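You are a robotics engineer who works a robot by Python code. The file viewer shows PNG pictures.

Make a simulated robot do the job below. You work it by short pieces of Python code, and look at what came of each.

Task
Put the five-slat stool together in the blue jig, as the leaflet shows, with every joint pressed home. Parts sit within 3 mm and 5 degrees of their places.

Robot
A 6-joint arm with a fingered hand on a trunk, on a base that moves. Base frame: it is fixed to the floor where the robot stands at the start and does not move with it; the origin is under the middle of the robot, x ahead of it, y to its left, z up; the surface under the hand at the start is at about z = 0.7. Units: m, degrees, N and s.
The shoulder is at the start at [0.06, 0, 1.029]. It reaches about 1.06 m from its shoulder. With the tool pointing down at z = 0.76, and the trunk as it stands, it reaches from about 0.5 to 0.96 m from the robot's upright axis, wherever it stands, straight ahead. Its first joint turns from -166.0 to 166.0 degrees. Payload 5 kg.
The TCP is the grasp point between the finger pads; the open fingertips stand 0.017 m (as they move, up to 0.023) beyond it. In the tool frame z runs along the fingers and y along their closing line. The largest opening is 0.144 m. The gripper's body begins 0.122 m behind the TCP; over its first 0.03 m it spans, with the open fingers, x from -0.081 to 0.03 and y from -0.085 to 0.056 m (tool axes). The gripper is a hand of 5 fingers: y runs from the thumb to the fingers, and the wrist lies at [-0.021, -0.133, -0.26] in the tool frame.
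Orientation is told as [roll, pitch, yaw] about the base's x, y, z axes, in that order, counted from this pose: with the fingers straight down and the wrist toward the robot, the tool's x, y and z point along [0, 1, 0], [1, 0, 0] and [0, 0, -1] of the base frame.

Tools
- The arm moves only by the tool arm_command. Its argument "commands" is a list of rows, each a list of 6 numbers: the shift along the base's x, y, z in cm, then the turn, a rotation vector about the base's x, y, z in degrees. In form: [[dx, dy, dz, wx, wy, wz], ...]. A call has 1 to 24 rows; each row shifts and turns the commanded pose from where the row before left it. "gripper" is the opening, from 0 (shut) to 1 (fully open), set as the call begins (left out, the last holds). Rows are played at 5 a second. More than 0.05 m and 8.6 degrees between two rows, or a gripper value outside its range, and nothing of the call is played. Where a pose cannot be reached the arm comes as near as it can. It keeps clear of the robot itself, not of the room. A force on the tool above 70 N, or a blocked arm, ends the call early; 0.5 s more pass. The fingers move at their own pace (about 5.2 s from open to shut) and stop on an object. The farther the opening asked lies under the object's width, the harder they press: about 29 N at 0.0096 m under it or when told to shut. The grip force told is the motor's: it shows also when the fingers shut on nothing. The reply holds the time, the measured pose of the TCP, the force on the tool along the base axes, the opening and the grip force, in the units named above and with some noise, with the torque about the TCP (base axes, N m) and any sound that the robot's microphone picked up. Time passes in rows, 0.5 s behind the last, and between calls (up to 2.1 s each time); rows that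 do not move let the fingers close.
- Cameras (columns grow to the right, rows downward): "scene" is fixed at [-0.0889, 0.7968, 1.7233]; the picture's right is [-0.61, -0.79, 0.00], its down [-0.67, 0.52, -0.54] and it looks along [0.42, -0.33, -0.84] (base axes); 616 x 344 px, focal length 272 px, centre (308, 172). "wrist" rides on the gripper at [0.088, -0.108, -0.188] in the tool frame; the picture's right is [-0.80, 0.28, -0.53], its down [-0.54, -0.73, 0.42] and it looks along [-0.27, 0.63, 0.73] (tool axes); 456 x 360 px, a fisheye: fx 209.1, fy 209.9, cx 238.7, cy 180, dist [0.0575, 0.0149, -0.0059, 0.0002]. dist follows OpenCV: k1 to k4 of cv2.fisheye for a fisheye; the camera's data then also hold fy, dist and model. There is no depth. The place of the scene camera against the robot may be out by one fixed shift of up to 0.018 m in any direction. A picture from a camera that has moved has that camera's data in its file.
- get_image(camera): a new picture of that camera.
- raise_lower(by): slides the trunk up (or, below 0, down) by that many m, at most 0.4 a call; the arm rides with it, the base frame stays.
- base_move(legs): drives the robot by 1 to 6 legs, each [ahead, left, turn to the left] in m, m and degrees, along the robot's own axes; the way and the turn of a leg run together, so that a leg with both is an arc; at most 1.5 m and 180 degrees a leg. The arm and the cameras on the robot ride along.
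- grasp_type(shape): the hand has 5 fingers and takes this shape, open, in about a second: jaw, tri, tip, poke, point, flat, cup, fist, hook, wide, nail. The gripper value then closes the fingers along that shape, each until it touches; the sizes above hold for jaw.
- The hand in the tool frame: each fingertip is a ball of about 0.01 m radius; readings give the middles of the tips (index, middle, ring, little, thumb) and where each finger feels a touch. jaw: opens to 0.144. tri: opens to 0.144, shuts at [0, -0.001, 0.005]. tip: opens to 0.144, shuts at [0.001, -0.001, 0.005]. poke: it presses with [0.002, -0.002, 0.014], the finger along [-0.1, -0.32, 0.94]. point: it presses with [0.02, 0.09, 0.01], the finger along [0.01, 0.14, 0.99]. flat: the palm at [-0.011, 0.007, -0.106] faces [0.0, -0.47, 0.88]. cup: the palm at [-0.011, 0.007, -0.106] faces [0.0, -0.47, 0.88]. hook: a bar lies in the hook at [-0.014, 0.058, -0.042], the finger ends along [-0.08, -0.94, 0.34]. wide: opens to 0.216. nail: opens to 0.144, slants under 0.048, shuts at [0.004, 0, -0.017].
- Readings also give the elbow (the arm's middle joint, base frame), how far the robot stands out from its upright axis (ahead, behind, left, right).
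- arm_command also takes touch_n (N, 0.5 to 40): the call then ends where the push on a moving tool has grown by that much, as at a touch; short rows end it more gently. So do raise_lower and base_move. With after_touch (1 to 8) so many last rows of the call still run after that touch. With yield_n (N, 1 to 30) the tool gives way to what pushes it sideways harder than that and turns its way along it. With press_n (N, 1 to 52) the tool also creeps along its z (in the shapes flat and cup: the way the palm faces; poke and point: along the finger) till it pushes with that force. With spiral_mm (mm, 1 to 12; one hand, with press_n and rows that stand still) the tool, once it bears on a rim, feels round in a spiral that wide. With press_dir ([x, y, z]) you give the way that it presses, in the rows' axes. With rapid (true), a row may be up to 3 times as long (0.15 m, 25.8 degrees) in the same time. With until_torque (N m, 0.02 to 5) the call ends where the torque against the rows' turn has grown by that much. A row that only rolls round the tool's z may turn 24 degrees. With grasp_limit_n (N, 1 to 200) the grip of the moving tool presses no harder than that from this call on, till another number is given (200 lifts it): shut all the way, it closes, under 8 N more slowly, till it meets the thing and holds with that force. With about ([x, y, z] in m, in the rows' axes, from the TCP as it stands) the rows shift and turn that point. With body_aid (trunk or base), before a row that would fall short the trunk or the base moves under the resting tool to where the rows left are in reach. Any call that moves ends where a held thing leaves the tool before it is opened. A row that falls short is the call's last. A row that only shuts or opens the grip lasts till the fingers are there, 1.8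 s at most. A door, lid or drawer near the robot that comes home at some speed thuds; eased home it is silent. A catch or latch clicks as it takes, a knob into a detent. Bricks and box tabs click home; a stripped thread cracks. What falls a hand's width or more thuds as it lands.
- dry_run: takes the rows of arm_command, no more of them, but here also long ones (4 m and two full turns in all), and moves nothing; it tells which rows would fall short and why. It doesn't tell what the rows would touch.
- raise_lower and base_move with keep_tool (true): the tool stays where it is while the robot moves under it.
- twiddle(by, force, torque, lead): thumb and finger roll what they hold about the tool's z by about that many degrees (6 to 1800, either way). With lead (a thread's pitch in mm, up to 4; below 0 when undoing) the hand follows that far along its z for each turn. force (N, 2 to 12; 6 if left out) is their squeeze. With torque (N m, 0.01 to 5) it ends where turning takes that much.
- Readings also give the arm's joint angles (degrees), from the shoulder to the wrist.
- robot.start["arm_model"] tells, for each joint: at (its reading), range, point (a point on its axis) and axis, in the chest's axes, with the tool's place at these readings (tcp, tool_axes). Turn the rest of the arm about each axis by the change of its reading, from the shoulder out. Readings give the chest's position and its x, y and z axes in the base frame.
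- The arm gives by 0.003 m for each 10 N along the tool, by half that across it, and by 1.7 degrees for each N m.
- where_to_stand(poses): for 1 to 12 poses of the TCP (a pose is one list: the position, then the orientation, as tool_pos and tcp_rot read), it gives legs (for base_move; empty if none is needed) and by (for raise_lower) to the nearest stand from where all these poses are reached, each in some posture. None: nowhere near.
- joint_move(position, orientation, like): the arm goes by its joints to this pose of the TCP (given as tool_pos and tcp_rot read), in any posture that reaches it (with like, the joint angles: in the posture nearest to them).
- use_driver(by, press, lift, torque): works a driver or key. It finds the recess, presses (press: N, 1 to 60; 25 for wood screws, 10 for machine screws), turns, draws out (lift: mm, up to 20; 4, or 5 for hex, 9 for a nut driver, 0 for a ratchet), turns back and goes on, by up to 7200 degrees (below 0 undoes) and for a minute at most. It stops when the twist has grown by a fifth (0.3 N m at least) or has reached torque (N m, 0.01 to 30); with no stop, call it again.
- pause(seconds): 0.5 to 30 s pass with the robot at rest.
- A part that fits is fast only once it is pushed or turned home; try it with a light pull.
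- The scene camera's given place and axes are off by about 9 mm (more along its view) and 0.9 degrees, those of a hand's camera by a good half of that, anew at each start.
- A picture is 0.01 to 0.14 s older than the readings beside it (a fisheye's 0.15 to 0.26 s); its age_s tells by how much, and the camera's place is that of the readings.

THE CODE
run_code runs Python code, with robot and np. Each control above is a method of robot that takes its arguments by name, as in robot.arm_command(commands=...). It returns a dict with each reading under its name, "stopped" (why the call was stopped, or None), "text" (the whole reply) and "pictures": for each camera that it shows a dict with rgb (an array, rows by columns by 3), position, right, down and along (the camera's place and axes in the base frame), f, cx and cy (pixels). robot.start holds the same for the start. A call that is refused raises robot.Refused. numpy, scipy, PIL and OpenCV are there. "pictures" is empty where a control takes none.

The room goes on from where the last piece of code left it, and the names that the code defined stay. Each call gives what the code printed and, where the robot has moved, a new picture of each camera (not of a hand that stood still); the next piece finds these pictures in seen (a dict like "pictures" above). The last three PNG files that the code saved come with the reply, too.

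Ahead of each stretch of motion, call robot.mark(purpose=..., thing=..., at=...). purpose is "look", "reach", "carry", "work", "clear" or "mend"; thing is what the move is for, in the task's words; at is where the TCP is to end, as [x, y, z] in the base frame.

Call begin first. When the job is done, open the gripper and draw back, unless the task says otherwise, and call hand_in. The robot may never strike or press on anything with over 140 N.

Request:
begin()

```text
The code runs in /workdir/runs/start0.
clock: 0.0
tool_pos: [0.5059, -0.1346, 0.9494]
tcp_rot: [0.1, 0.1, 0.0]
contact_force: [0.9, 0.0, -0.1]
torque: [-0.02, -0.01, -0.01]
opening: 0.1437
finger_force: 0.0
shape: jaw
fingertips: [[0.0091, 0.0816, 0.0052], [-0.0155, 0.0825, 0.0053], [-0.0385, 0.0827, 0.0], [-0.0607, 0.0801, -0.0257], [0.0007, -0.0831, 0.0024]]
joint angles: [26.7, -10.2, 0.0, 130.6, 24.1, 34.6, -60.1]
elbow: [0.0365, 0.0131, 1.3845]
trunk travel left (down, up): [-0.438, 0.152]
robot x, y, heading: [-0.001, 0.0009, 0.0]
stands out: [0.614, 0.319, 0.319, 0.319]
chest position: [0.0006, 0.0003, 1.0291]
chest axes: [[1.0, 0.0, -0.0004], [0.0, 1.0, -0.0001], [0.0004, 0.0001, 1.0]]
at 0 s; pictures: scene, wrist
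```

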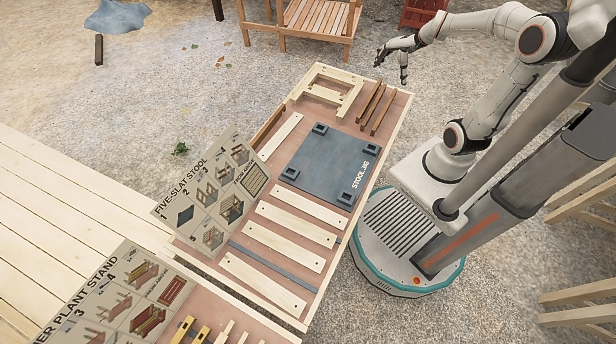

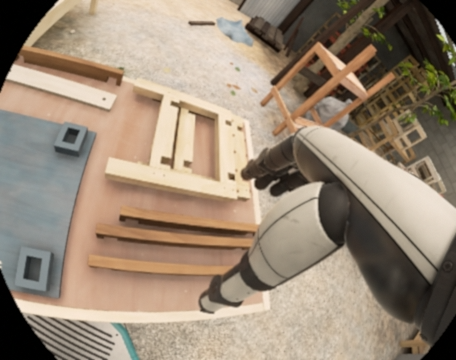

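```python
from PIL import Image
import cv2, json
st=robot.start
print(st.keys())
for k,v in st.items():
    if k not in('pictures',): print(k, v)
for k,p in st['pictures'].items():
    print(k,{a:(b if a!='rgb' else b.shape) for a,b in p.items()})
s=st['pictures']['scene']['rgb']
Image.fromarray(s[110:280,130:300]).resize((1190,1190),Image.LANCZOS).save('leaf.png')
Image.fromarray(s[45:344,190:430]).resize((960,1196),Image.LANCZOS).save('table.png')
Image.fromarray(st['pictures']['wrist']['rgb']).resize((1368,1080),Image.LANCZOS).save('w.png')
```

```text
dict_keys(['stopped', 'text', 'clock', 'tool_pos', 'tcp_rot', 'contact_force', 'torque', 'opening', 'finger_force', 'shape', 'fingertips', 'joint angles', 'elbow', 'trunk travel left (down, up)', 'robot x, y, heading', 'stands out', 'chest position', 'chest axes', 'pictures', 'arm_model'])
stopped None
text clock: 0.0
tool_pos: [0.5059, -0.1346, 0.9494]
tcp_rot: [0.1, 0.1, 0.0]
contact_force: [0.9, 0.0, -0.1]
torque: [-0.02, -0.01, -0.01]
opening: 0.1437
finger_force: 0.0
shape: jaw
fingertips: [[0.0091, 0.0816, 0.0052], [-0.0155, 0.0825, 0.0053], [-0.0385, 0.0827, 0.0], [-0.0607, 0.0801, -0.0257], [0.0007, -0.0831, 0.0024]]
joint angles: [26.7, -10.2, 0.0, 130.6, 24.1, 34.6, -60.1]
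elbow: [0.0365, 0.0131, 1.3845]
trunk travel left (down, up): [-0.438, 0.152]
robot x, y, heading: [-0.001, 0.0009, 0.0]
stands out: [0.614, 0.319, 0.319, 0.319]
chest position: [0.0006, 0.0003, 1.0291]
chest axes: [[1.0, 0.0, -0.0004], [0.0, 1.0, -0.0001], [0.0004, 0.0001, 1.0]]
clock 0.0
tool_pos [0.5059, -0.1346, 0.9494]
tcp_rot [0.1, 0.1, 0.0]
contact_force [0.9, 0.0, -0.1]
torque [-0.02, -0.01, -0.01]
opening 0.1437
finger_force 0.0
shape jaw
fingertips [[0.0091, 0.0816, 0.0052], [-0.0155, 0.0825, 0.0053], [-0.0385, 0.0827, 0.0], [-0.0607, 0.0801, -0.0257], [0.0007, -0.0831, 0.0024]]
joint angles [26.7, -10.2, 0.0, 130.6, 24.1, 34.6, -60.1]
elbow [0.0365, 0.0131, 1.3845]
trunk travel left (down, up) [-0.438, 0.152]
robot x, y, heading [-0.001, 0.0009, 0.0]
stands out [0.614, 0.319, 0.319, 0.319]
chest position [0.0006, 0.0003, 1.0291]
chest axes [[1.0, 0.0, -0.0004], [0.0, 1.0, -0.0001], [0.0004, 0.0001, 1.0]]
arm_model {'at': [26.73, -10.21, 0.0, 130.6, 24.15, 34.56, -60.14], 'range': [[-164.0, 164.0], [-84.0, 118.0], [0.0, 0.0], [2.0, 147.0], [-164.0, 164.0], [-164.0, 164.0], [-172.0, 172.0]], 'point': [[0.0596, -0.0001, -0.1714], [0.0596, -0.0001, 0.0003], [0.0427, 0.0084, 0.1047], [0.0378, 0.0108, 0.3553], [0.1567, -0.0491, 0.3227], [0.3717, -0.1573, 0.1817], [0.4138, -0.1573, 0.1258]], 'axis': [[0.0004, 0.0001, -1.0], [0.4497, 0.8932, 0.0003], [0.0, 0.0, 0.0], [0.4497, 0.8932, 0.0003], [0.7707, -0.3879, -0.5056], [0.9007, 0.4311, 0.053], [0.6022, 0.0001, -0.7984]], 'slides': [False, False, False, False, False, False, False], 'tcp': [0.5051, -0.136, -0.0785], 'tool_axes': [[0.0, 1.0, 0.0001], [1.0, 0.0, 0.0005], [0.0005, 0.0001, -1.0]]}
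scene {'position': array([-0.0889,  0.7968,  1.7233]), 'right': array([-0.6123, -0.7906,  0.    ]), 'down': array([-0.6677,  0.5171, -0.5355]), 'along': array([ 0.4234, -0.3279, -0.8445]), 'f': 271.5, 'cx': 308.0, 'cy': 172.0, 'age_s': 0.118, 'rgb': (344, 616, 3)}
wrist {'position': array([ 0.3983, -0.0486,  1.1387]), 'right': array([ 0.2841, -0.7965,  0.5337]), 'down': array([-0.7259, -0.5423, -0.4231]), 'along': array([ 0.6264, -0.2672, -0.7322]), 'f': 209.1, 'cx': 238.7, 'cy': 180.0, 'fy': 209.9, 'dist': array([ 0.0575,  0.0149, -0.0059,  0.0002]), 'model': 'fisheye', 'age_s': 0.236, 'rgb': (360, 456, 3)}
at 0 s; pictures: leaf.png, table.png, w.png
```

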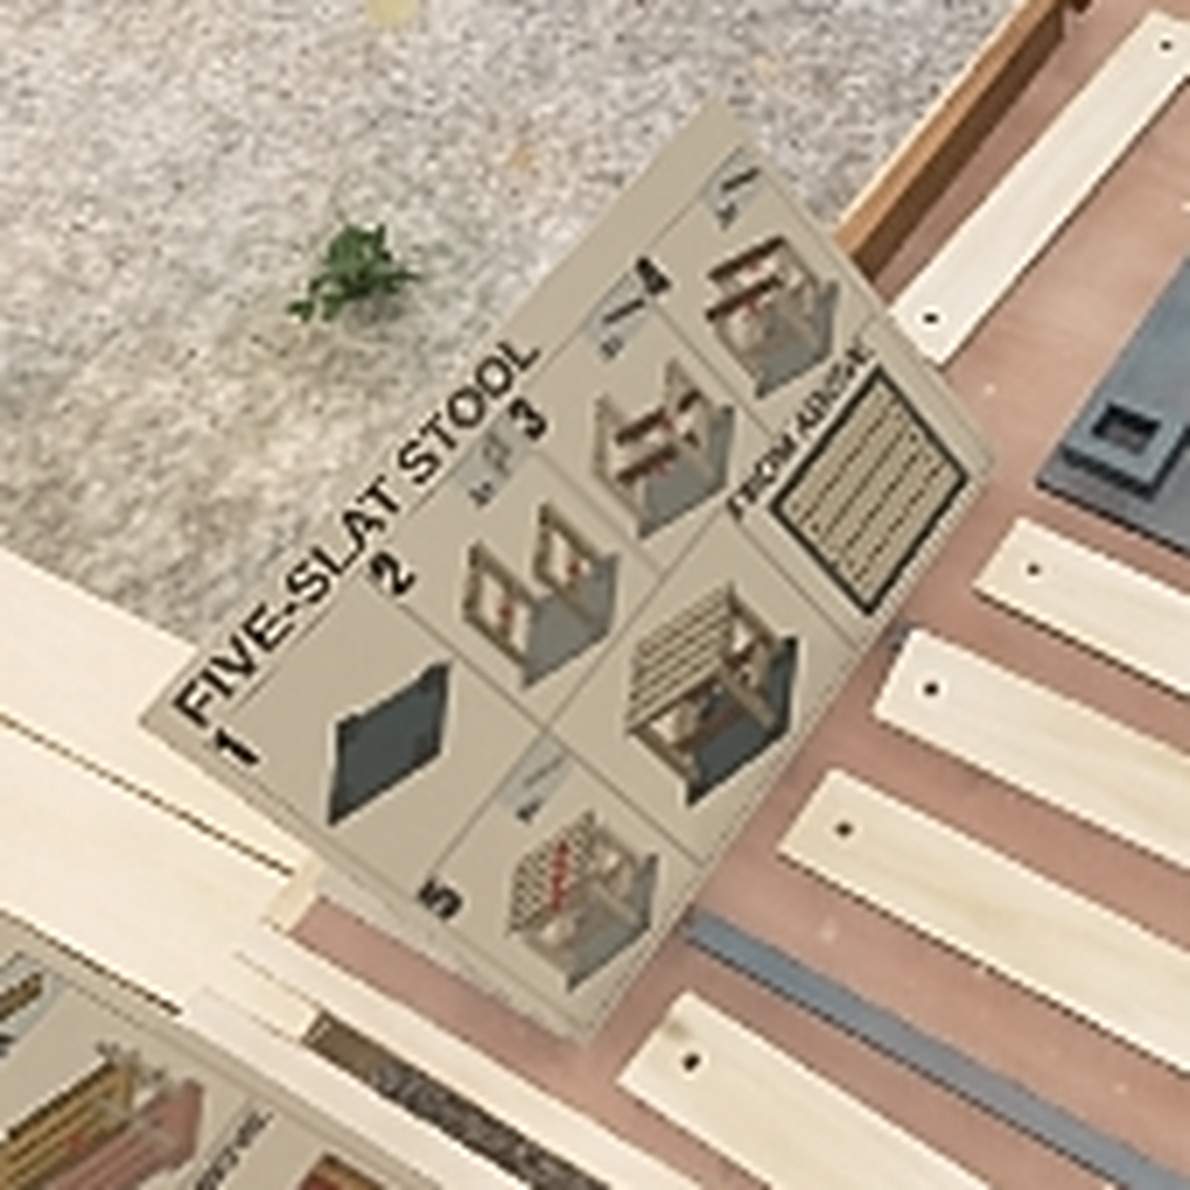

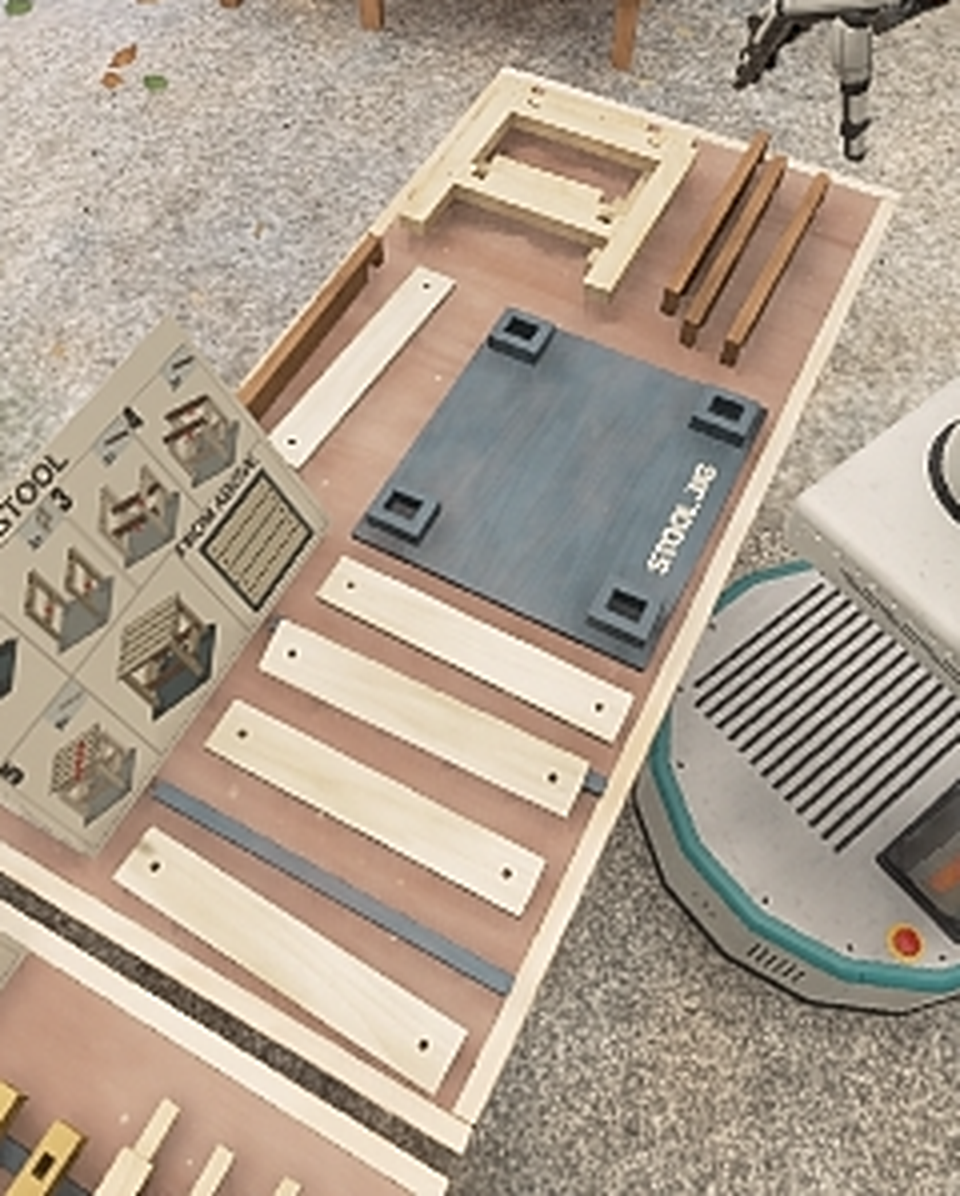

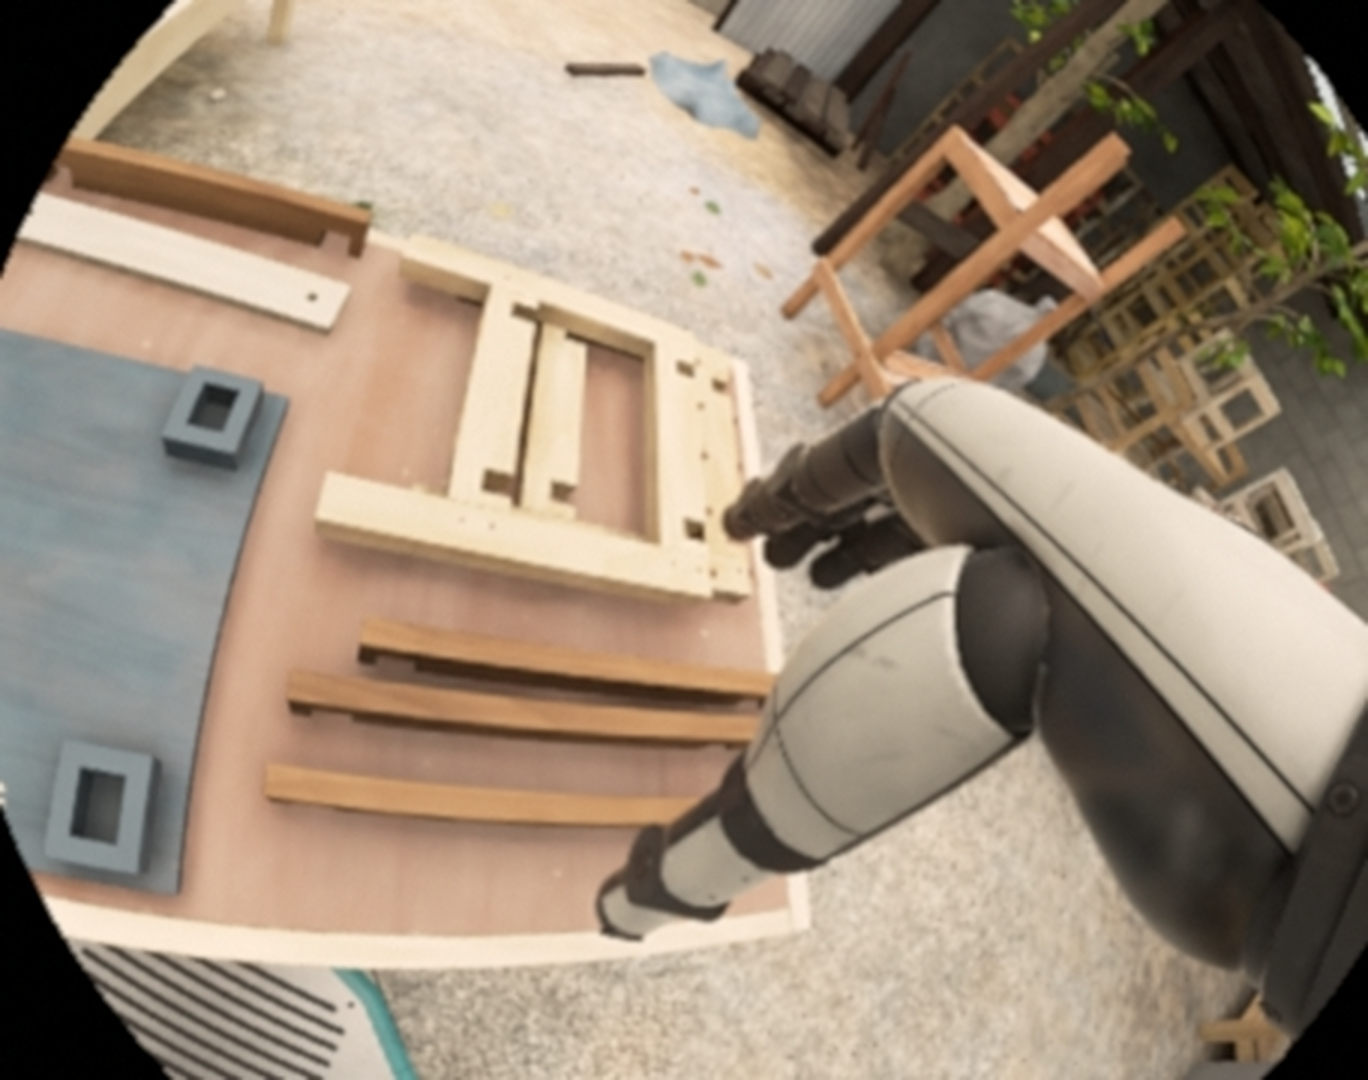

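```python
from scipy.spatial.transform import Rotation as Rot
from scipy.optimize import least_squares
import time
def grab(cam,n=6):
    ps=[robot.get_image(camera=cam)['pictures'][cam] for i in range(n)]
    p=dict(ps[-1]); p['all']=[q['rgb'] for q in ps]
    p['rgb']=np.mean([q['rgb'].astype(np.float32) for q in ps],0)
    for k in('position','right','down','along'): p[k]=np.mean([q[k] for q in ps],0)
    return p
def Rc(p): return np.array([p['right'],p['down'],p['along']])
def proj(p,X):
    X=np.asarray(X,float); c=(X-p['position'])@Rc(p).T
    if p.get('model')=='fisheye':
        r=np.hypot(c[...,0],c[...,1]); th=np.arctan2(r,c[...,2]); k=p['dist']
        td=th*(1+k[0]*th**2+k[1]*th**4+k[2]*th**6+k[3]*th**8); s=td/np.maximum(r,1e-12)
        return np.stack([p['f']*c[...,0]*s+p['cx'],p['fy']*c[...,1]*s+p['cy']],-1)
    return np.stack([p['f']*c[...,0]/c[...,2]+p['cx'],p['f']*c[...,1]/c[...,2]+p['cy']],-1)
def ray(p,uv):
    uv=np.asarray(uv,float)
    x=(uv[...,0]-p['cx'])/p['f']; y=(uv[...,1]-p['cy'])/p.get('fy',p['f'])
    if p.get('model')=='fisheye':
        td=np.hypot(x,y); th=td.copy(); k=p['dist']
        for i in range(20): th=td/(1+k[0]*th**2+k[1]*th**4+k[2]*th**6+k[3]*th**8)
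        s=np.sin(th)/np.maximum(td,1e-12); c=np.stack([x*s,y*s,np.cos(th)],-1)
    else:
        c=np.stack([x,y,np.ones_like(x)],-1); c/=np.linalg.norm(c,axis=-1,keepdims=True)
    return c@Rc(p)
def onz(p,uv,z):
    d=ray(p,uv); t=(z-p['position'][2])/d[...,2]
    return p['position']+d*t[...,None]
def tri(obs):
    A=np.zeros((3,3));b=np.zeros(3)
    for p,uv in obs:
        d=ray(p,uv); d=d/np.linalg.norm(d); M=np.eye(3)-np.outer(d,d); A+=M; b+=M@p['position']
    X=np.linalg.solve(A,b)
    return X,[np.round(proj(p,X)-uv,1) for p,uv in obs]
def planeview(p,o,u,v,W,H,res):
    jj,ii=np.meshgrid(np.arange(W),np.arange(H))
    X=np.array(o)+jj[...,None]*res*np.array(u)+ii[...,None]*res*np.array(v)
    uv=proj(p,X).astype(np.float32)
    return np.clip(cv2.remap(p['rgb'].astype(np.float32),uv[...,0],uv[...,1],cv2.INTER_CUBIC),0,255).astype(np.uint8)
def top(p,z,x0,x1,y0,y1,res=0.001,grid=0.05,name=None):
    # up = +x, left = +y
    W=int((y1-y0)/res);H=int((x1-x0)/res)
    im=planeview(p,[x1,y1,z],[0,-1,0],[-1,0,0],W,H,res).copy()
    if grid:
        for x in np.arange(np.ceil(x0/grid)*grid,x1,grid):
            r=int(round((x1-x)/res)); cv2.putText(im,'%.2f'%x,(2,r-2),0,0.4,(0,0,255),1)
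            for y in np.arange(np.ceil(y0/grid)*grid,y1,grid):
                c=int(round((y1-y)/res)); cv2.drawMarker(im,(c,r),(0,0,255),cv2.MARKER_CROSS,7,1)
        for y in np.arange(np.ceil(y0/grid)*grid,y1,grid):
            c=int(round((y1-y)/res)); cv2.putText(im,'%.2f'%y,(c-14,12),0,0.4,(0,0,255),1)
    if name: Image.fromarray(im).save(name)
    return im
def crop(p,u0,v0,u1,v1,k,name=None,pts=None,lines=None,ticks=10):
    a=p['rgb'].astype(np.float32)
    jj,ii=np.meshgrid(np.arange(int((u1-u0)*k)),np.arange(int((v1-v0)*k)))
    im=np.clip(cv2.remap(a,(u0+jj/k).astype(np.float32),(v0+ii/k).astype(np.float32),cv2.INTER_CUBIC),0,255).astype(np.uint8).copy()
    if ticks:
        for u in range(int(np.ceil(u0/ticks))*ticks,int(u1),ticks):
            c=int((u-u0)*k); cv2.line(im,(c,0),(c,6),(0,0,255),1); cv2.putText(im,str(u),(c-10,18),0,0.35,(0,0,255),1)
        for v in range(int(np.ceil(v0/ticks))*ticks,int(v1),ticks):
            r=int((v-v0)*k); cv2.line(im,(0,r),(6,r),(0,0,255),1); cv2.putText(im,str(v),(8,r+4),0,0.35,(0,0,255),1)
    if pts is not None:
        for q in proj(p,np.array(pts)).reshape(-1,2):
            cv2.drawMarker(im,(int(round((q[0]-u0)*k)),int(round((q[1]-v0)*k))),(255,0,0),cv2.MARKER_CROSS,9,1)
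    if lines is not None:
        for A,B in lines:
            q=proj(p,np.linspace(A,B,12)); q=((q-[u0,v0])*k*16).astype(np.int32)
            cv2.polylines(im,[q],False,(255,0,0),1,cv2.LINE_AA,4)
    if name: Image.fromarray(im).save(name)
    return im
t=time.time()
S0=grab('scene',16); W0=grab('wrist',10)
print(time.time()-t, np.std(np.array(S0['all']).astype(float),0).mean(), robot.get_image(camera='scene')['text'])
top(S0,0.70,0.25,0.95,-0.35,0.95,0.001,name='top.png')
top(W0,0.70,0.25,0.95,-0.35,0.35,0.0007,name='topw.png')
```

```text
8.922788381576538 0.7286568528484949 taken
at 0 s; pictures: top.png, topw.png
```

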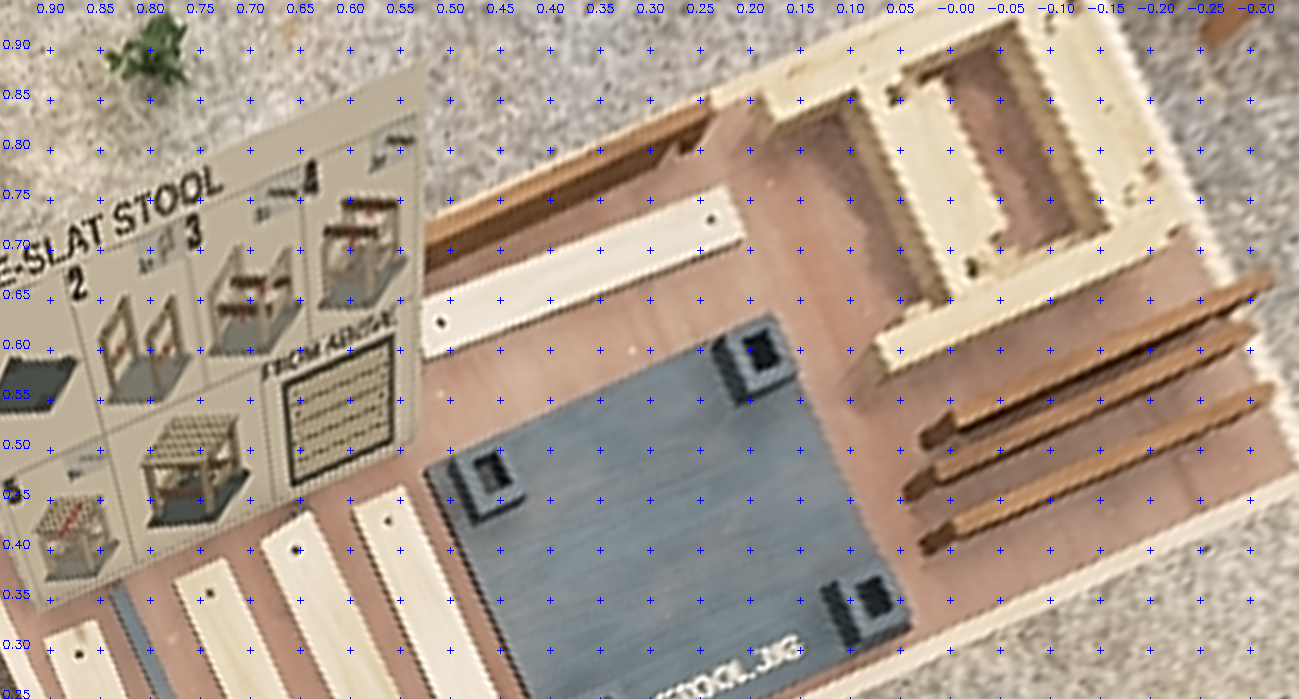

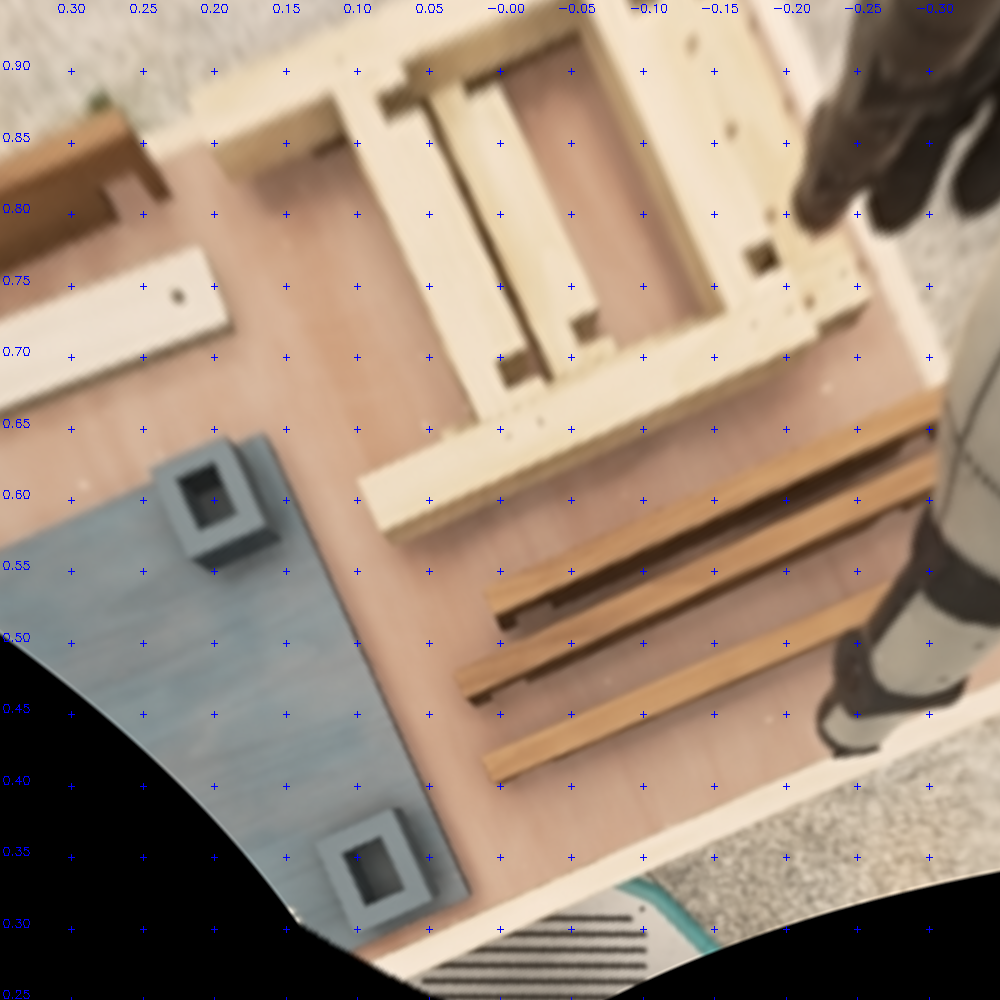

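```python
src=np.float32([[130+140/7,110+717/7],[130+720/7,110+97/7],[130+1000/7,110+460/7],[130+582/7,110+1048/7]])-0.5
dst=np.float32([[0,0],[1400,0],[1400,900],[0,900]])
H=cv2.getPerspectiveTransform(src,dst)
im=cv2.warpPerspective(S0['rgb'],H,(1400,900),flags=cv2.INTER_LANCZOS4)
Image.fromarray(np.clip((im-30)*1.4,0,255).astype(np.uint8)).save('leaf.png')
top(S0,0.70,-0.1,1.05,-0.45,1.1,0.0012,name='top.png')
crop(W0,90,65,270,215,7,'w.png');
```

```text
at 0 s; pictures: leaf.png, top.png, w.png
```

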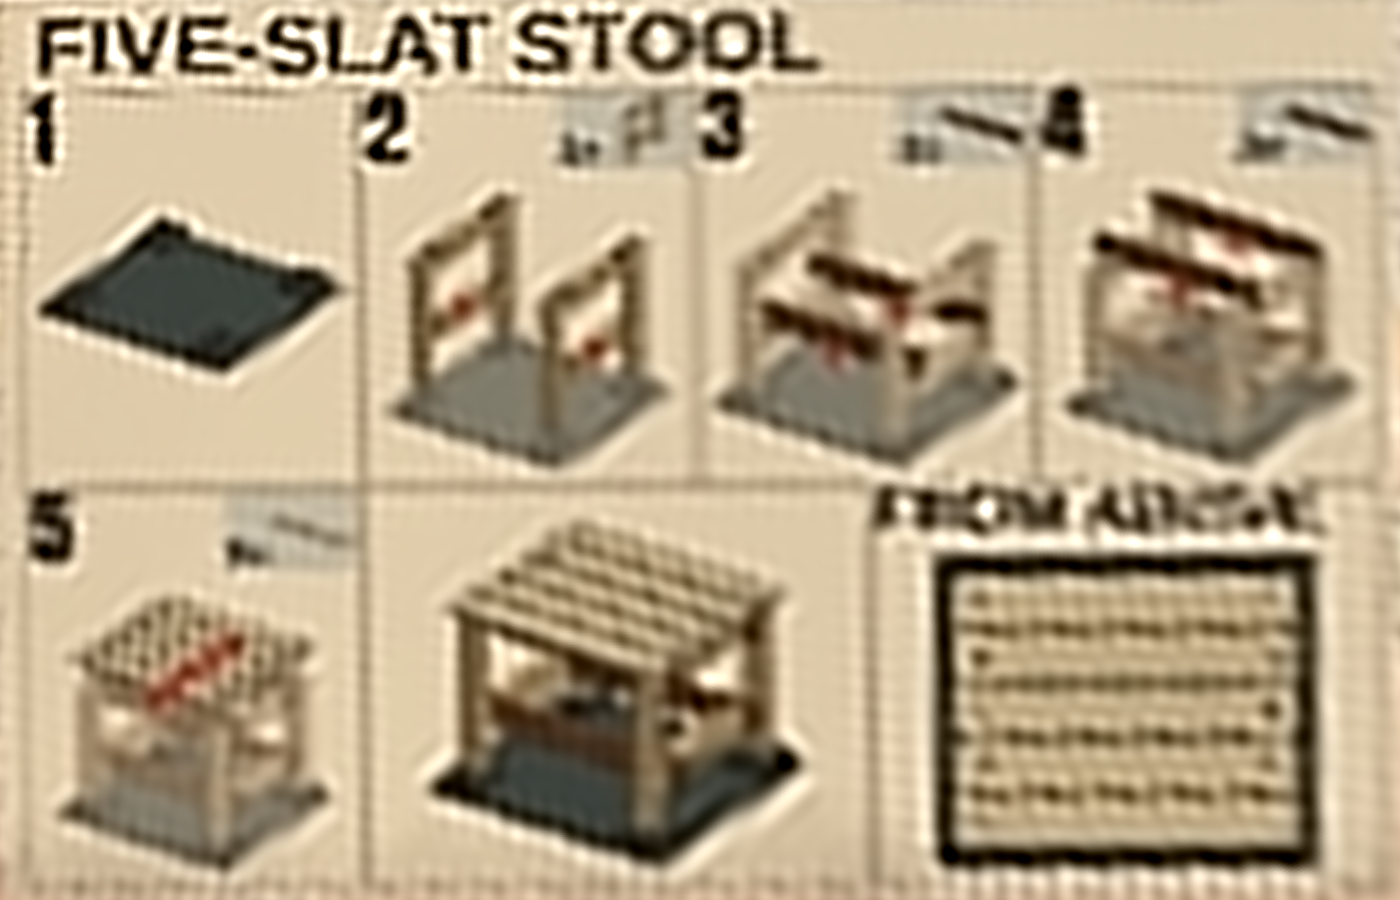

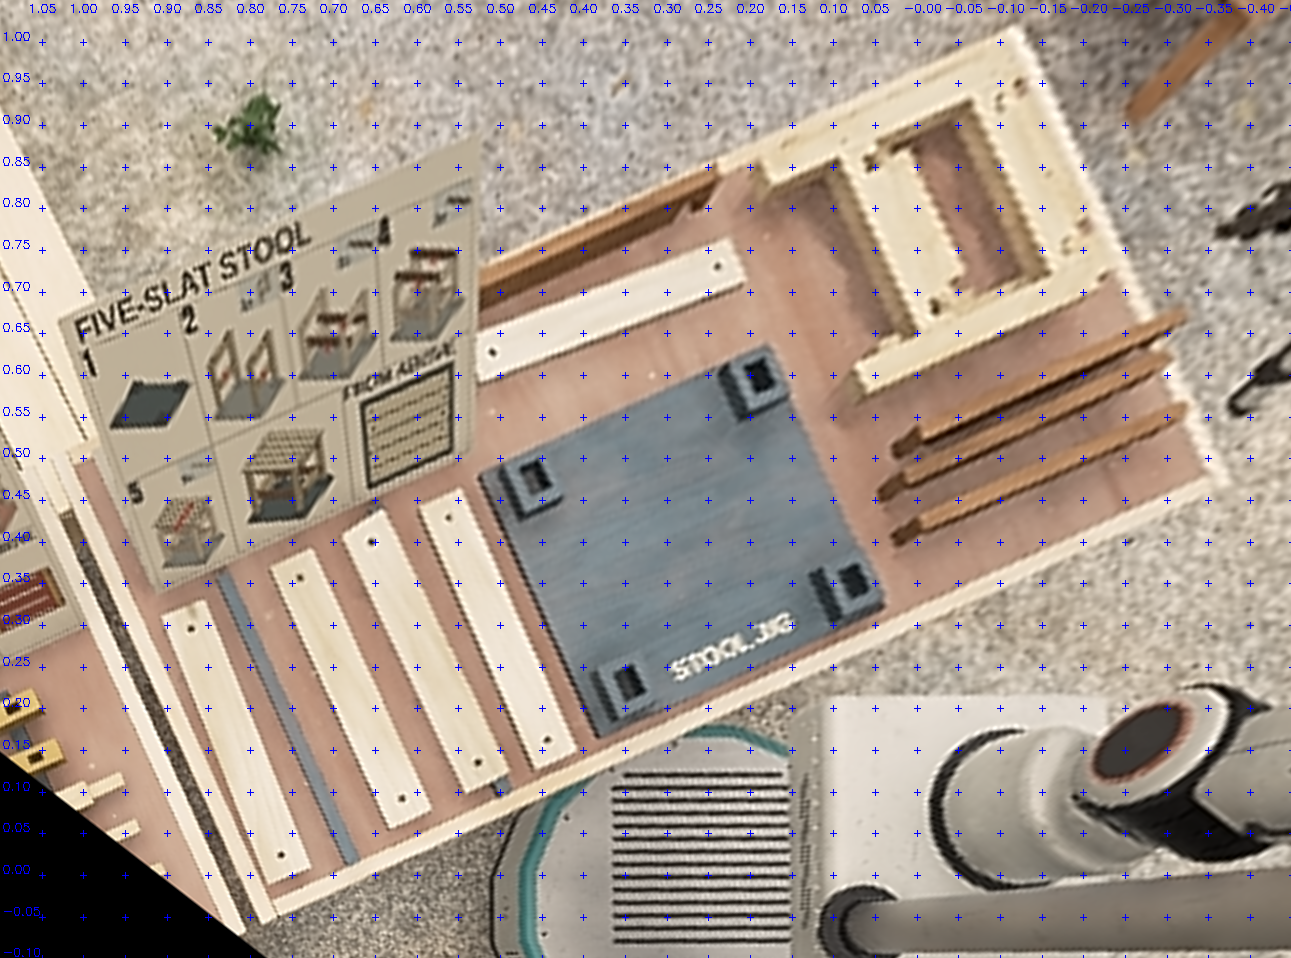

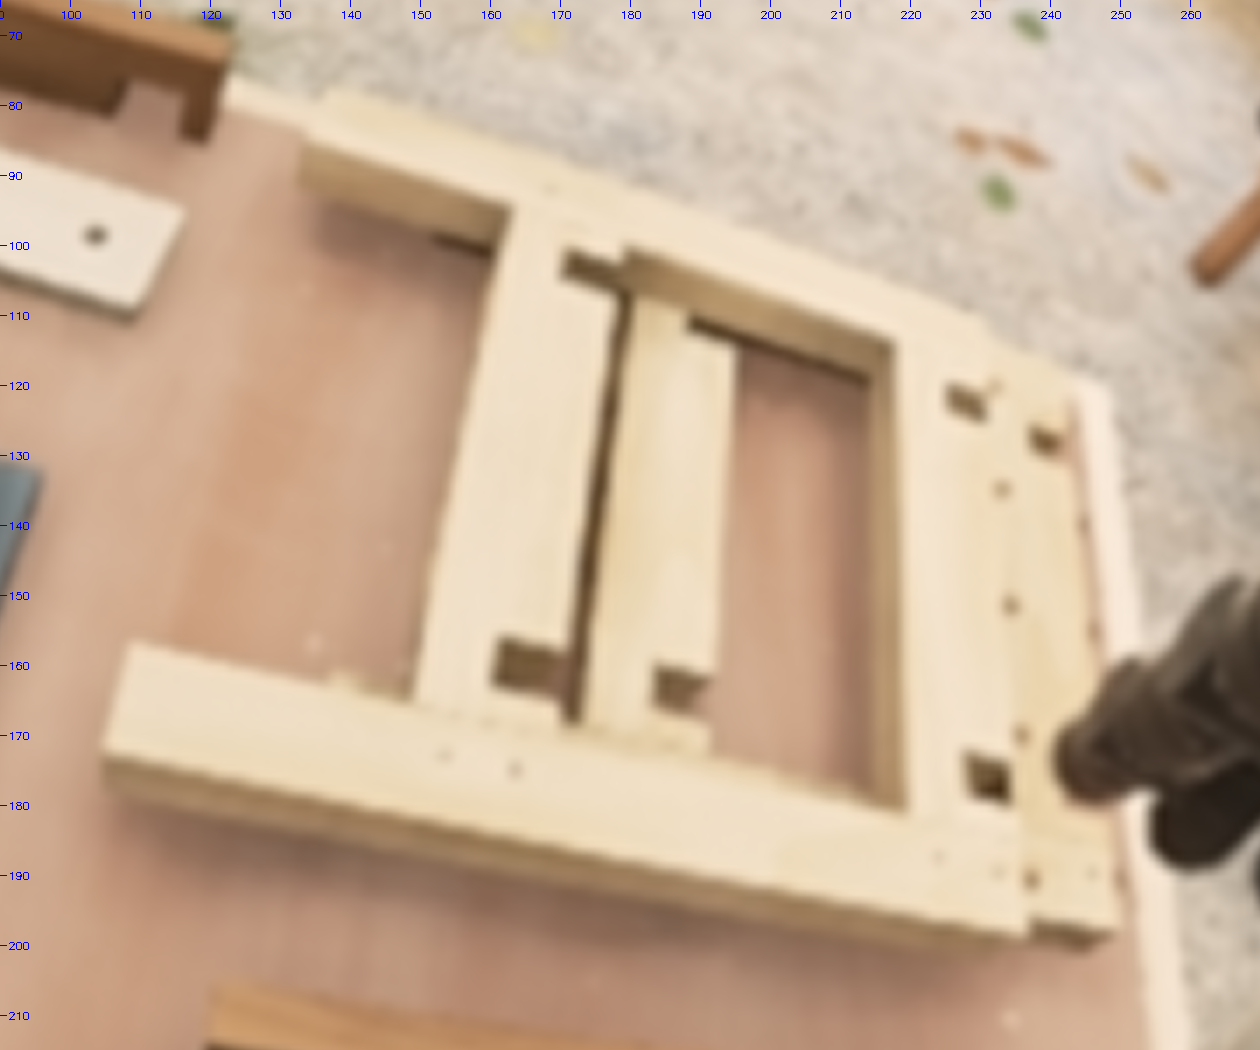

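```python
a=crop(W0,45,112,105,167,10); b=crop(W0,8,240,68,305,10)
im=np.zeros((650,1200,3),np.uint8); im[:550,:600]=a; im[:,600:]=b
Image.fromarray(im).save('a.png')
crop(S0,270,112,390,218,10,'b.png')
crop(S0,280,55,420,142,10,'c.png');
```

```text
at 0 s; pictures: a.png, b.png, c.png
```

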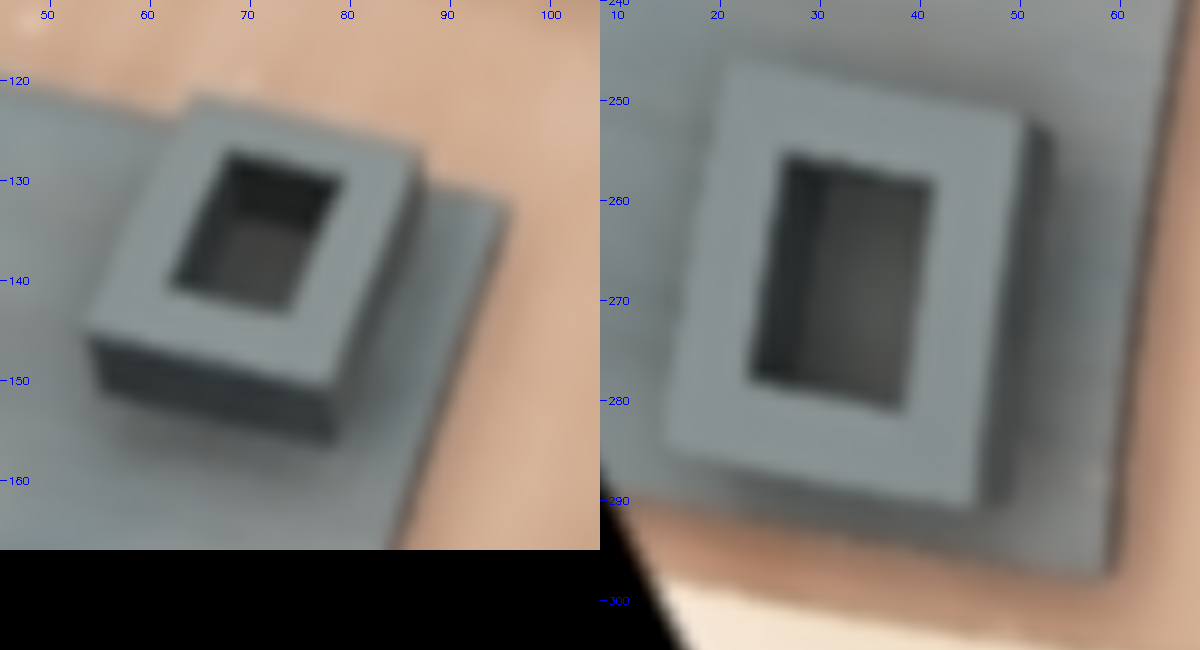

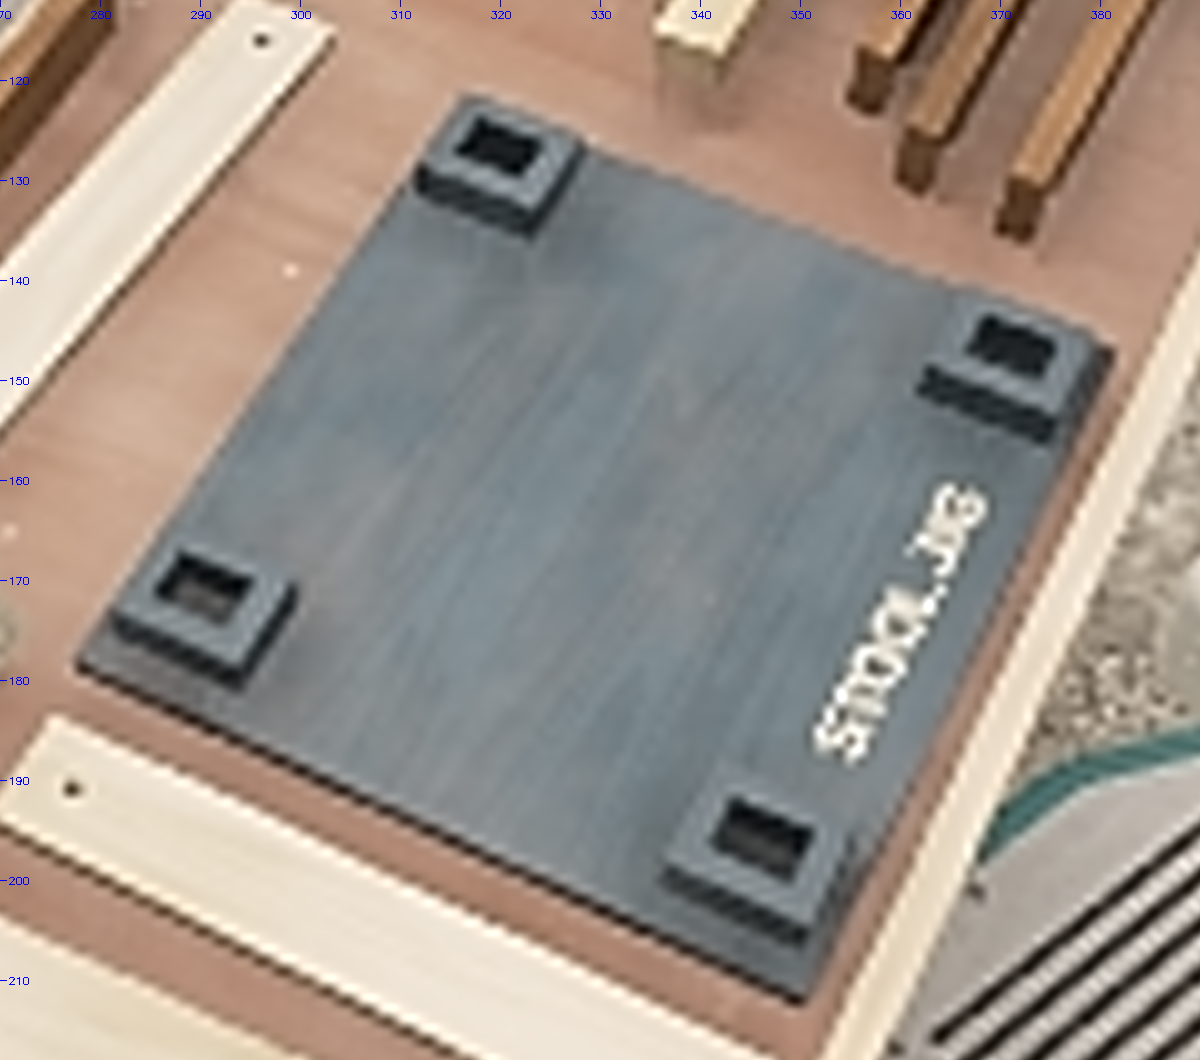

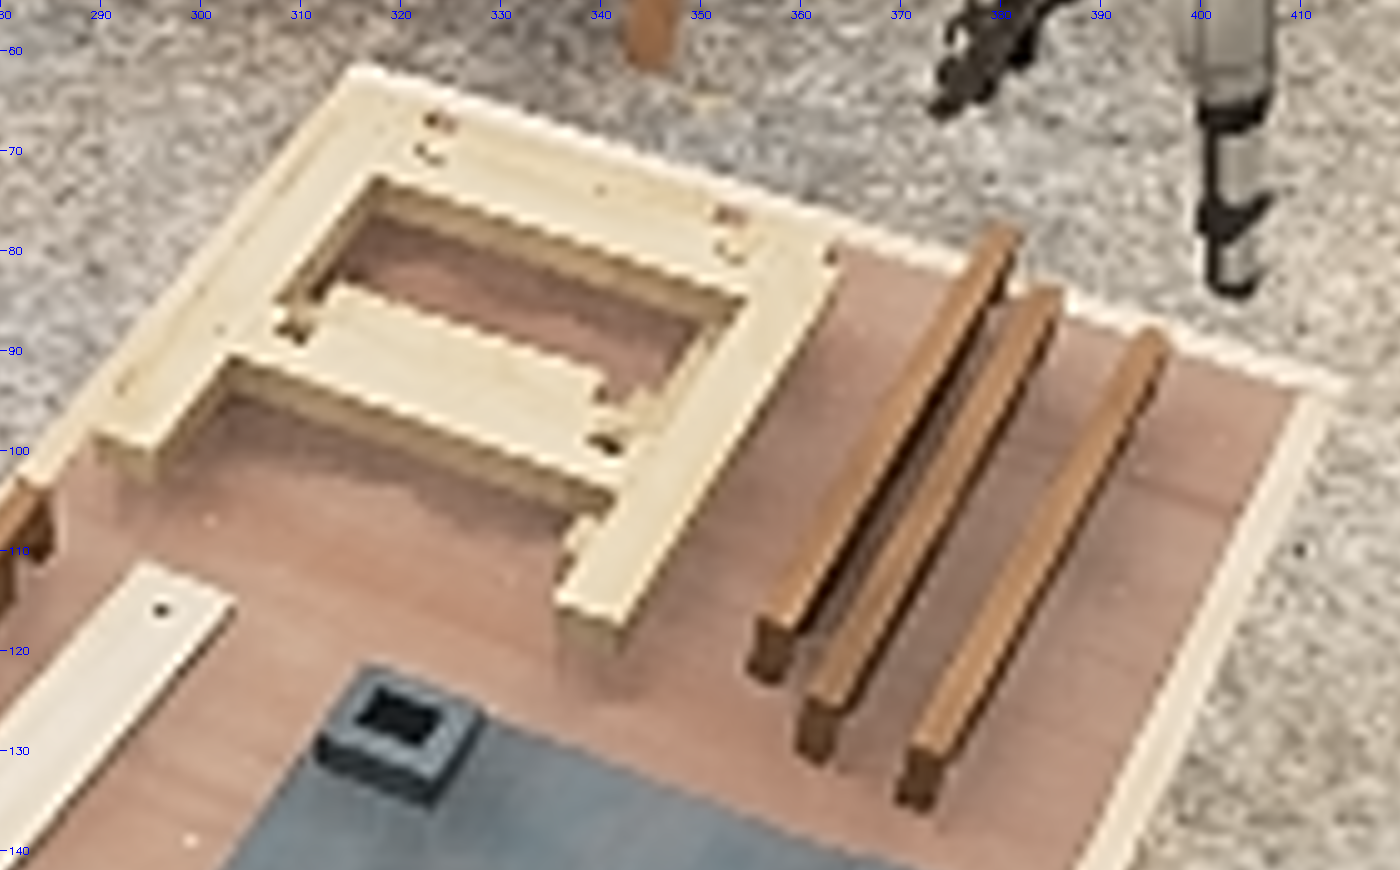

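```python
np.set_printoptions(precision=4,suppress=True,linewidth=160)
TH=np.radians(24.0)
def Rz(d): return Rot.from_euler('z',d,degrees=True).as_matrix()
def Rx(d): return Rot.from_euler('x',d,degrees=True).as_matrix()
def Ry(d): return Rot.from_euler('y',d,degrees=True).as_matrix()
RT=Rz(24.0)
def T2B(v): return np.asarray(v,float)@RT.T
def B2T(v): return np.asarray(v,float)@RT
R0=np.array([[0,1,0],[1,0,0],[0,0,-1.]]).T
def rpy2R(r): return Rot.from_euler('xyz',r,degrees=True).as_matrix()@R0
def R2rpy(R): return Rot.from_matrix(R@R0.T).as_euler('xyz',degrees=True)
prs={'sockFR':((70.9,135.2),(319.8,126.6)),'sockNR':((32.3,268.2),(371.2,146.4)),'slathole':((103.6,98.6),(296.1,116.0)),
'legN_in':((108.5,156.5),(335.5,115.3)),'legN_out':((104.5,172.5),(342.3,117.3)),'legF_in':((132.8,84.7),(295,100.2)),
'win_topF':((217.8,113.8),(317.6,72.3)),'win_topN':((219.6,181),(355,84.8)),'low_F':((163.2,94.3),(303.2,90.4)),'low_N':((149,165.5),(341.8,104)),'jigNR':((59,297),(381,146.5))}
for k,(w,s) in prs.items():
    X,e=tri([(W0,w),(S0,s)]); print(k,X,B2T(X),e)
for z in (0.72,0.73):
    print(B2T(onz(W0,[(26.3,255),(41.7,258.2),(38.5,281.3),(22.8,277.8),(68,126.8),(79.6,129.8),(74.3,143.4),(62,140.6)],z)))
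AM=st['arm_model']
def fk(q):
    R=np.eye(3);t=np.zeros(3);pts=[]
    for i in range(7):
        p=np.array(AM['point'][i]);ax=np.array(AM['axis'][i])
        pts.append(R@p+t)
        if i==2: continue
        Ri=Rot.from_rotvec(ax/np.linalg.norm(ax)*np.radians(q[i]-AM['at'][i])).as_matrix()
        t=t+R@(p-Ri@p);R=R@Ri
    return R@np.array(AM['tcp'])+t,R@np.array(AM['tool_axes']).T,np.array(pts)
IDX=[0,1,3,4,5,6]
def ik(P,R,q0,chest=(0,0,1.029),head=0):
    Rh=Rz(head);Pl=Rh.T@(np.array(P)-chest);Rl=Rh.T@R
    lo=np.array(AM['range'])[IDX,0];hi=np.array(AM['range'])[IDX,1]
    def f(x):
        q=np.zeros(7);q[IDX]=x;p,r,_=fk(q)
        return np.r_[(p-Pl)*1000,Rot.from_matrix(r@Rl.T).as_rotvec()*300]
    s=least_squares(f,np.clip(np.array(q0)[IDX],lo+.01,hi-.01),bounds=(lo,hi))
    q=np.zeros(7);q[IDX]=s.x
    return q,np.linalg.norm(s.fun),fk(q)[2]@Rh.T+chest
```

```text
sockFR [0.5941 0.1962 0.7134] [ 0.6226 -0.0624  0.7134] [array([-0.5,  1. ]), array([-0.3, -0.4])]
sockNR [0.3448 0.0847 0.7165] [ 0.3494 -0.0629  0.7165] [array([ 0.1, -1.5]), array([0.5, 0.2])]
slathole [0.7461 0.2313 0.6881] [ 0.7757 -0.0921  0.6881] [array([-0.9,  1.4]), array([-0.4, -0.8])]
legN_in [0.5992 0.0917 0.723 ] [ 0.5847 -0.1599  0.723 ] [array([-0.7,  1.6]), array([-0.5, -0.6])]
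legN_out [0.5652 0.0753 0.7245] [ 0.547  -0.1612  0.7245] [array([-0.4,  1. ]), array([-0.3, -0.3])]
legF_in [0.8111 0.1888 0.7266] [ 0.8177 -0.1574  0.7266] [array([-1.3,  1.6]), array([-0.4, -1. ])]
win_topF [ 0.9207 -0.0526  0.7224] [ 0.8197 -0.4226  0.7224] [array([-1.7,  1.6]), array([-0.3, -1.3])]
win_topN [ 0.7182 -0.1556  0.7109] [ 0.5928 -0.4342  0.7109] [array([-1. ,  1.6]), array([-0.4, -0.8])]
low_F [0.847  0.1076 0.7256] [ 0.8176 -0.2462  0.7256] [array([-1.6,  1.8]), array([-0.4, -1.3])]
low_N [0.6412 0.0101 0.7186] [ 0.5899 -0.2516  0.7186] [array([-0.4,  0.9]), array([-0.3, -0.3])]
jigNR [0.3265 0.0255 0.6872] [ 0.3087 -0.1095  0.6872] [array([-0.1, -2.7]), array([1. , 0.2])]
[[ 0.3667 -0.0494  0.72  ]
 [ 0.3666 -0.0783  0.72  ]
 [ 0.3273 -0.0786  0.72  ]
 [ 0.328  -0.0497  0.72  ]
 [ 0.6406 -0.0503  0.72  ]
 [ 0.6402 -0.0785  0.72  ]
 [ 0.6029 -0.0792  0.72  ]
 [ 0.6026 -0.0508  0.72  ]]
[[ 0.3662 -0.0531  0.73  ]
 [ 0.366  -0.0814  0.73  ]
 [ 0.3277 -0.0816  0.73  ]
 [ 0.3284 -0.0534  0.73  ]
 [ 0.6336 -0.0541  0.73  ]
 [ 0.6331 -0.0815  0.73  ]
 [ 0.5967 -0.0822  0.73  ]
 [ 0.5964 -0.0545  0.73  ]]
at 0 s; pictures: none, as the robot has not moved
```

```python
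top(S0,0.1,-1.0,1.0,-1.2,1.2,0.002,grid=0.2,name='top.png')
ps=[robot.get_image(camera='wrist')['pictures']['wrist'] for i in range(3)]
for p in ps: print(p['position'],p['right'],p['down'],p['along'])
print(robot.get_image(camera='wrist').keys())
def TR(x,y,z): # tool axes in table frame -> base
    return RT@np.array([x,y,z],float).T
Rpick=TR([-1,0,0],[0,1,0],[0,0,-1]); Rplace=TR([1,0,0],[0,0,-1],[0,1,0]); Rdown=TR([0,1,0],[1,0,0],[0,0,-1])
print(np.linalg.det(Rpick),np.linalg.det(Rplace),R2rpy(Rpick),R2rpy(Rplace))
ch=T2B([-0.02,-0.22,1.029])
q=st['joint angles']
for s in np.linspace(0,1,7):
    P=T2B((1-s)*np.array([0.486,-0.355,0.95])+s*np.array([0.705,-0.275,0.8])); R=Rz(90*s)@Rdown
    q,e,pts=ik(P,R,q,ch,24); print(q,e)
q,e,pts=ik(T2B([0.705,-0.32,0.69]),Rpick,q,ch,24); print(q,e); qp=q
for sg in(1,-1):
  q=qp;print(sg)
  for s in np.linspace(0,1,7):
    P=T2B((1-s)*np.array([0.705,-0.275,0.95])+s*np.array([0.485,0.235,0.9])); R=Rpick@Rot.from_rotvec(np.array([0,1,1])/2**.5*np.pi*s*sg).as_matrix()
    q,e,pts=ik(P,R,q,ch,24); print(q,round(e,1))
```

```text
[ 0.3983 -0.0486  1.1387] [ 0.2841 -0.7965  0.5337] [-0.7259 -0.5423 -0.4231] [ 0.6264 -0.2672 -0.7322]
[ 0.3983 -0.0486  1.1387] [ 0.2841 -0.7965  0.5337] [-0.7259 -0.5423 -0.4231] [ 0.6264 -0.2672 -0.7322]
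[ 0.3983 -0.0486  1.1387] [ 0.2841 -0.7965  0.5337] [-0.7259 -0.5423 -0.4231] [ 0.6264 -0.2672 -0.7322]
dict_keys(['stopped', 'text', 'taken', 'pictures'])
solution.py:74: UserWarning: Gimbal lock detected. Setting third angle to zero since it is not possible to uniquely determine all angles.
1.0000000000000007 1.0000000000000007 [  0.   0. 114.] [66. 90.  0.]
[ 26.5042 -10.0997   0.     130.5629  24.0449  34.3813 -59.8022] 1.4546116982012797e-13
[ 26.1522   0.0197   0.     124.127   33.8408  40.1588 -83.9572] 1.733963927862049e-13
[  24.9975   10.4888    0.      115.5803   35.4298   48.2795 -101.2128] 1.6547606042782173e-13
[  23.1911   21.1449    0.      104.948    31.98     57.6794 -114.0611] 1.3246143075201765e-13
[  20.8893   32.1087    0.       92.0761   25.6218   68.2971 -124.6643] 1.5840446657709646e-13
[  18.231    43.8322    0.       76.3514   17.3245   80.6442 -134.5614] 2.8473147951535393e-13
[  15.3327   57.6079    0.       55.6267    6.9069   96.2426 -145.0918] 6.404673999736589e-13
[  18.7654   70.2953    0.       48.2803    7.8891   92.9321 -149.4357] 4.2523979240106956e-13
1
[  15.3302   51.1943    0.       45.731    -2.3724  114.5931 -144.3191] 0.0
[   9.7798   49.0575    0.       52.8056    0.8365  110.1512 -110.7641] 0.0
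[  5.2926  46.3288   0.      62.7068   7.2659 103.5932 -78.9458] 0.0
[  1.0469  41.9386   0.      76.3384  17.1499  94.0152 -48.8802] 0.0
[ -4.2456  36.2845   0.      91.9075  30.3005  82.2356 -20.5641] 0.0
[-12.2877  30.2002   0.     106.7276  47.0135  69.1661   6.6883] 0.0
[-24.6653  24.9467   0.     117.3011  67.1575  55.0397  34.7789] 0.0
-1
[  15.3302   51.1943    0.       45.731    -2.3724  114.5931 -144.3191] 0.0
[   9.8172   30.8267    0.       80.446    13.1053   89.9389 -167.401 ] 0.0
[  -3.5356   17.1031    0.       99.4544   18.6517   66.8894 -172.    ] 68.7
[ -20.7257    6.5591    0.      115.0062   17.4679   42.3775 -172.    ] 130.5
[ -36.5392    2.1426    0.      128.2039   10.4993   16.5804 -172.    ] 164.5
[-16.7164  18.5015   0.     122.6271 -87.1171 -56.6492 -87.1663] 0.0
[ -24.6606   24.9416    0.      117.31    -83.6347  -55.0417 -116.0126] 0.0
at 0 s; pictures: top.png
```

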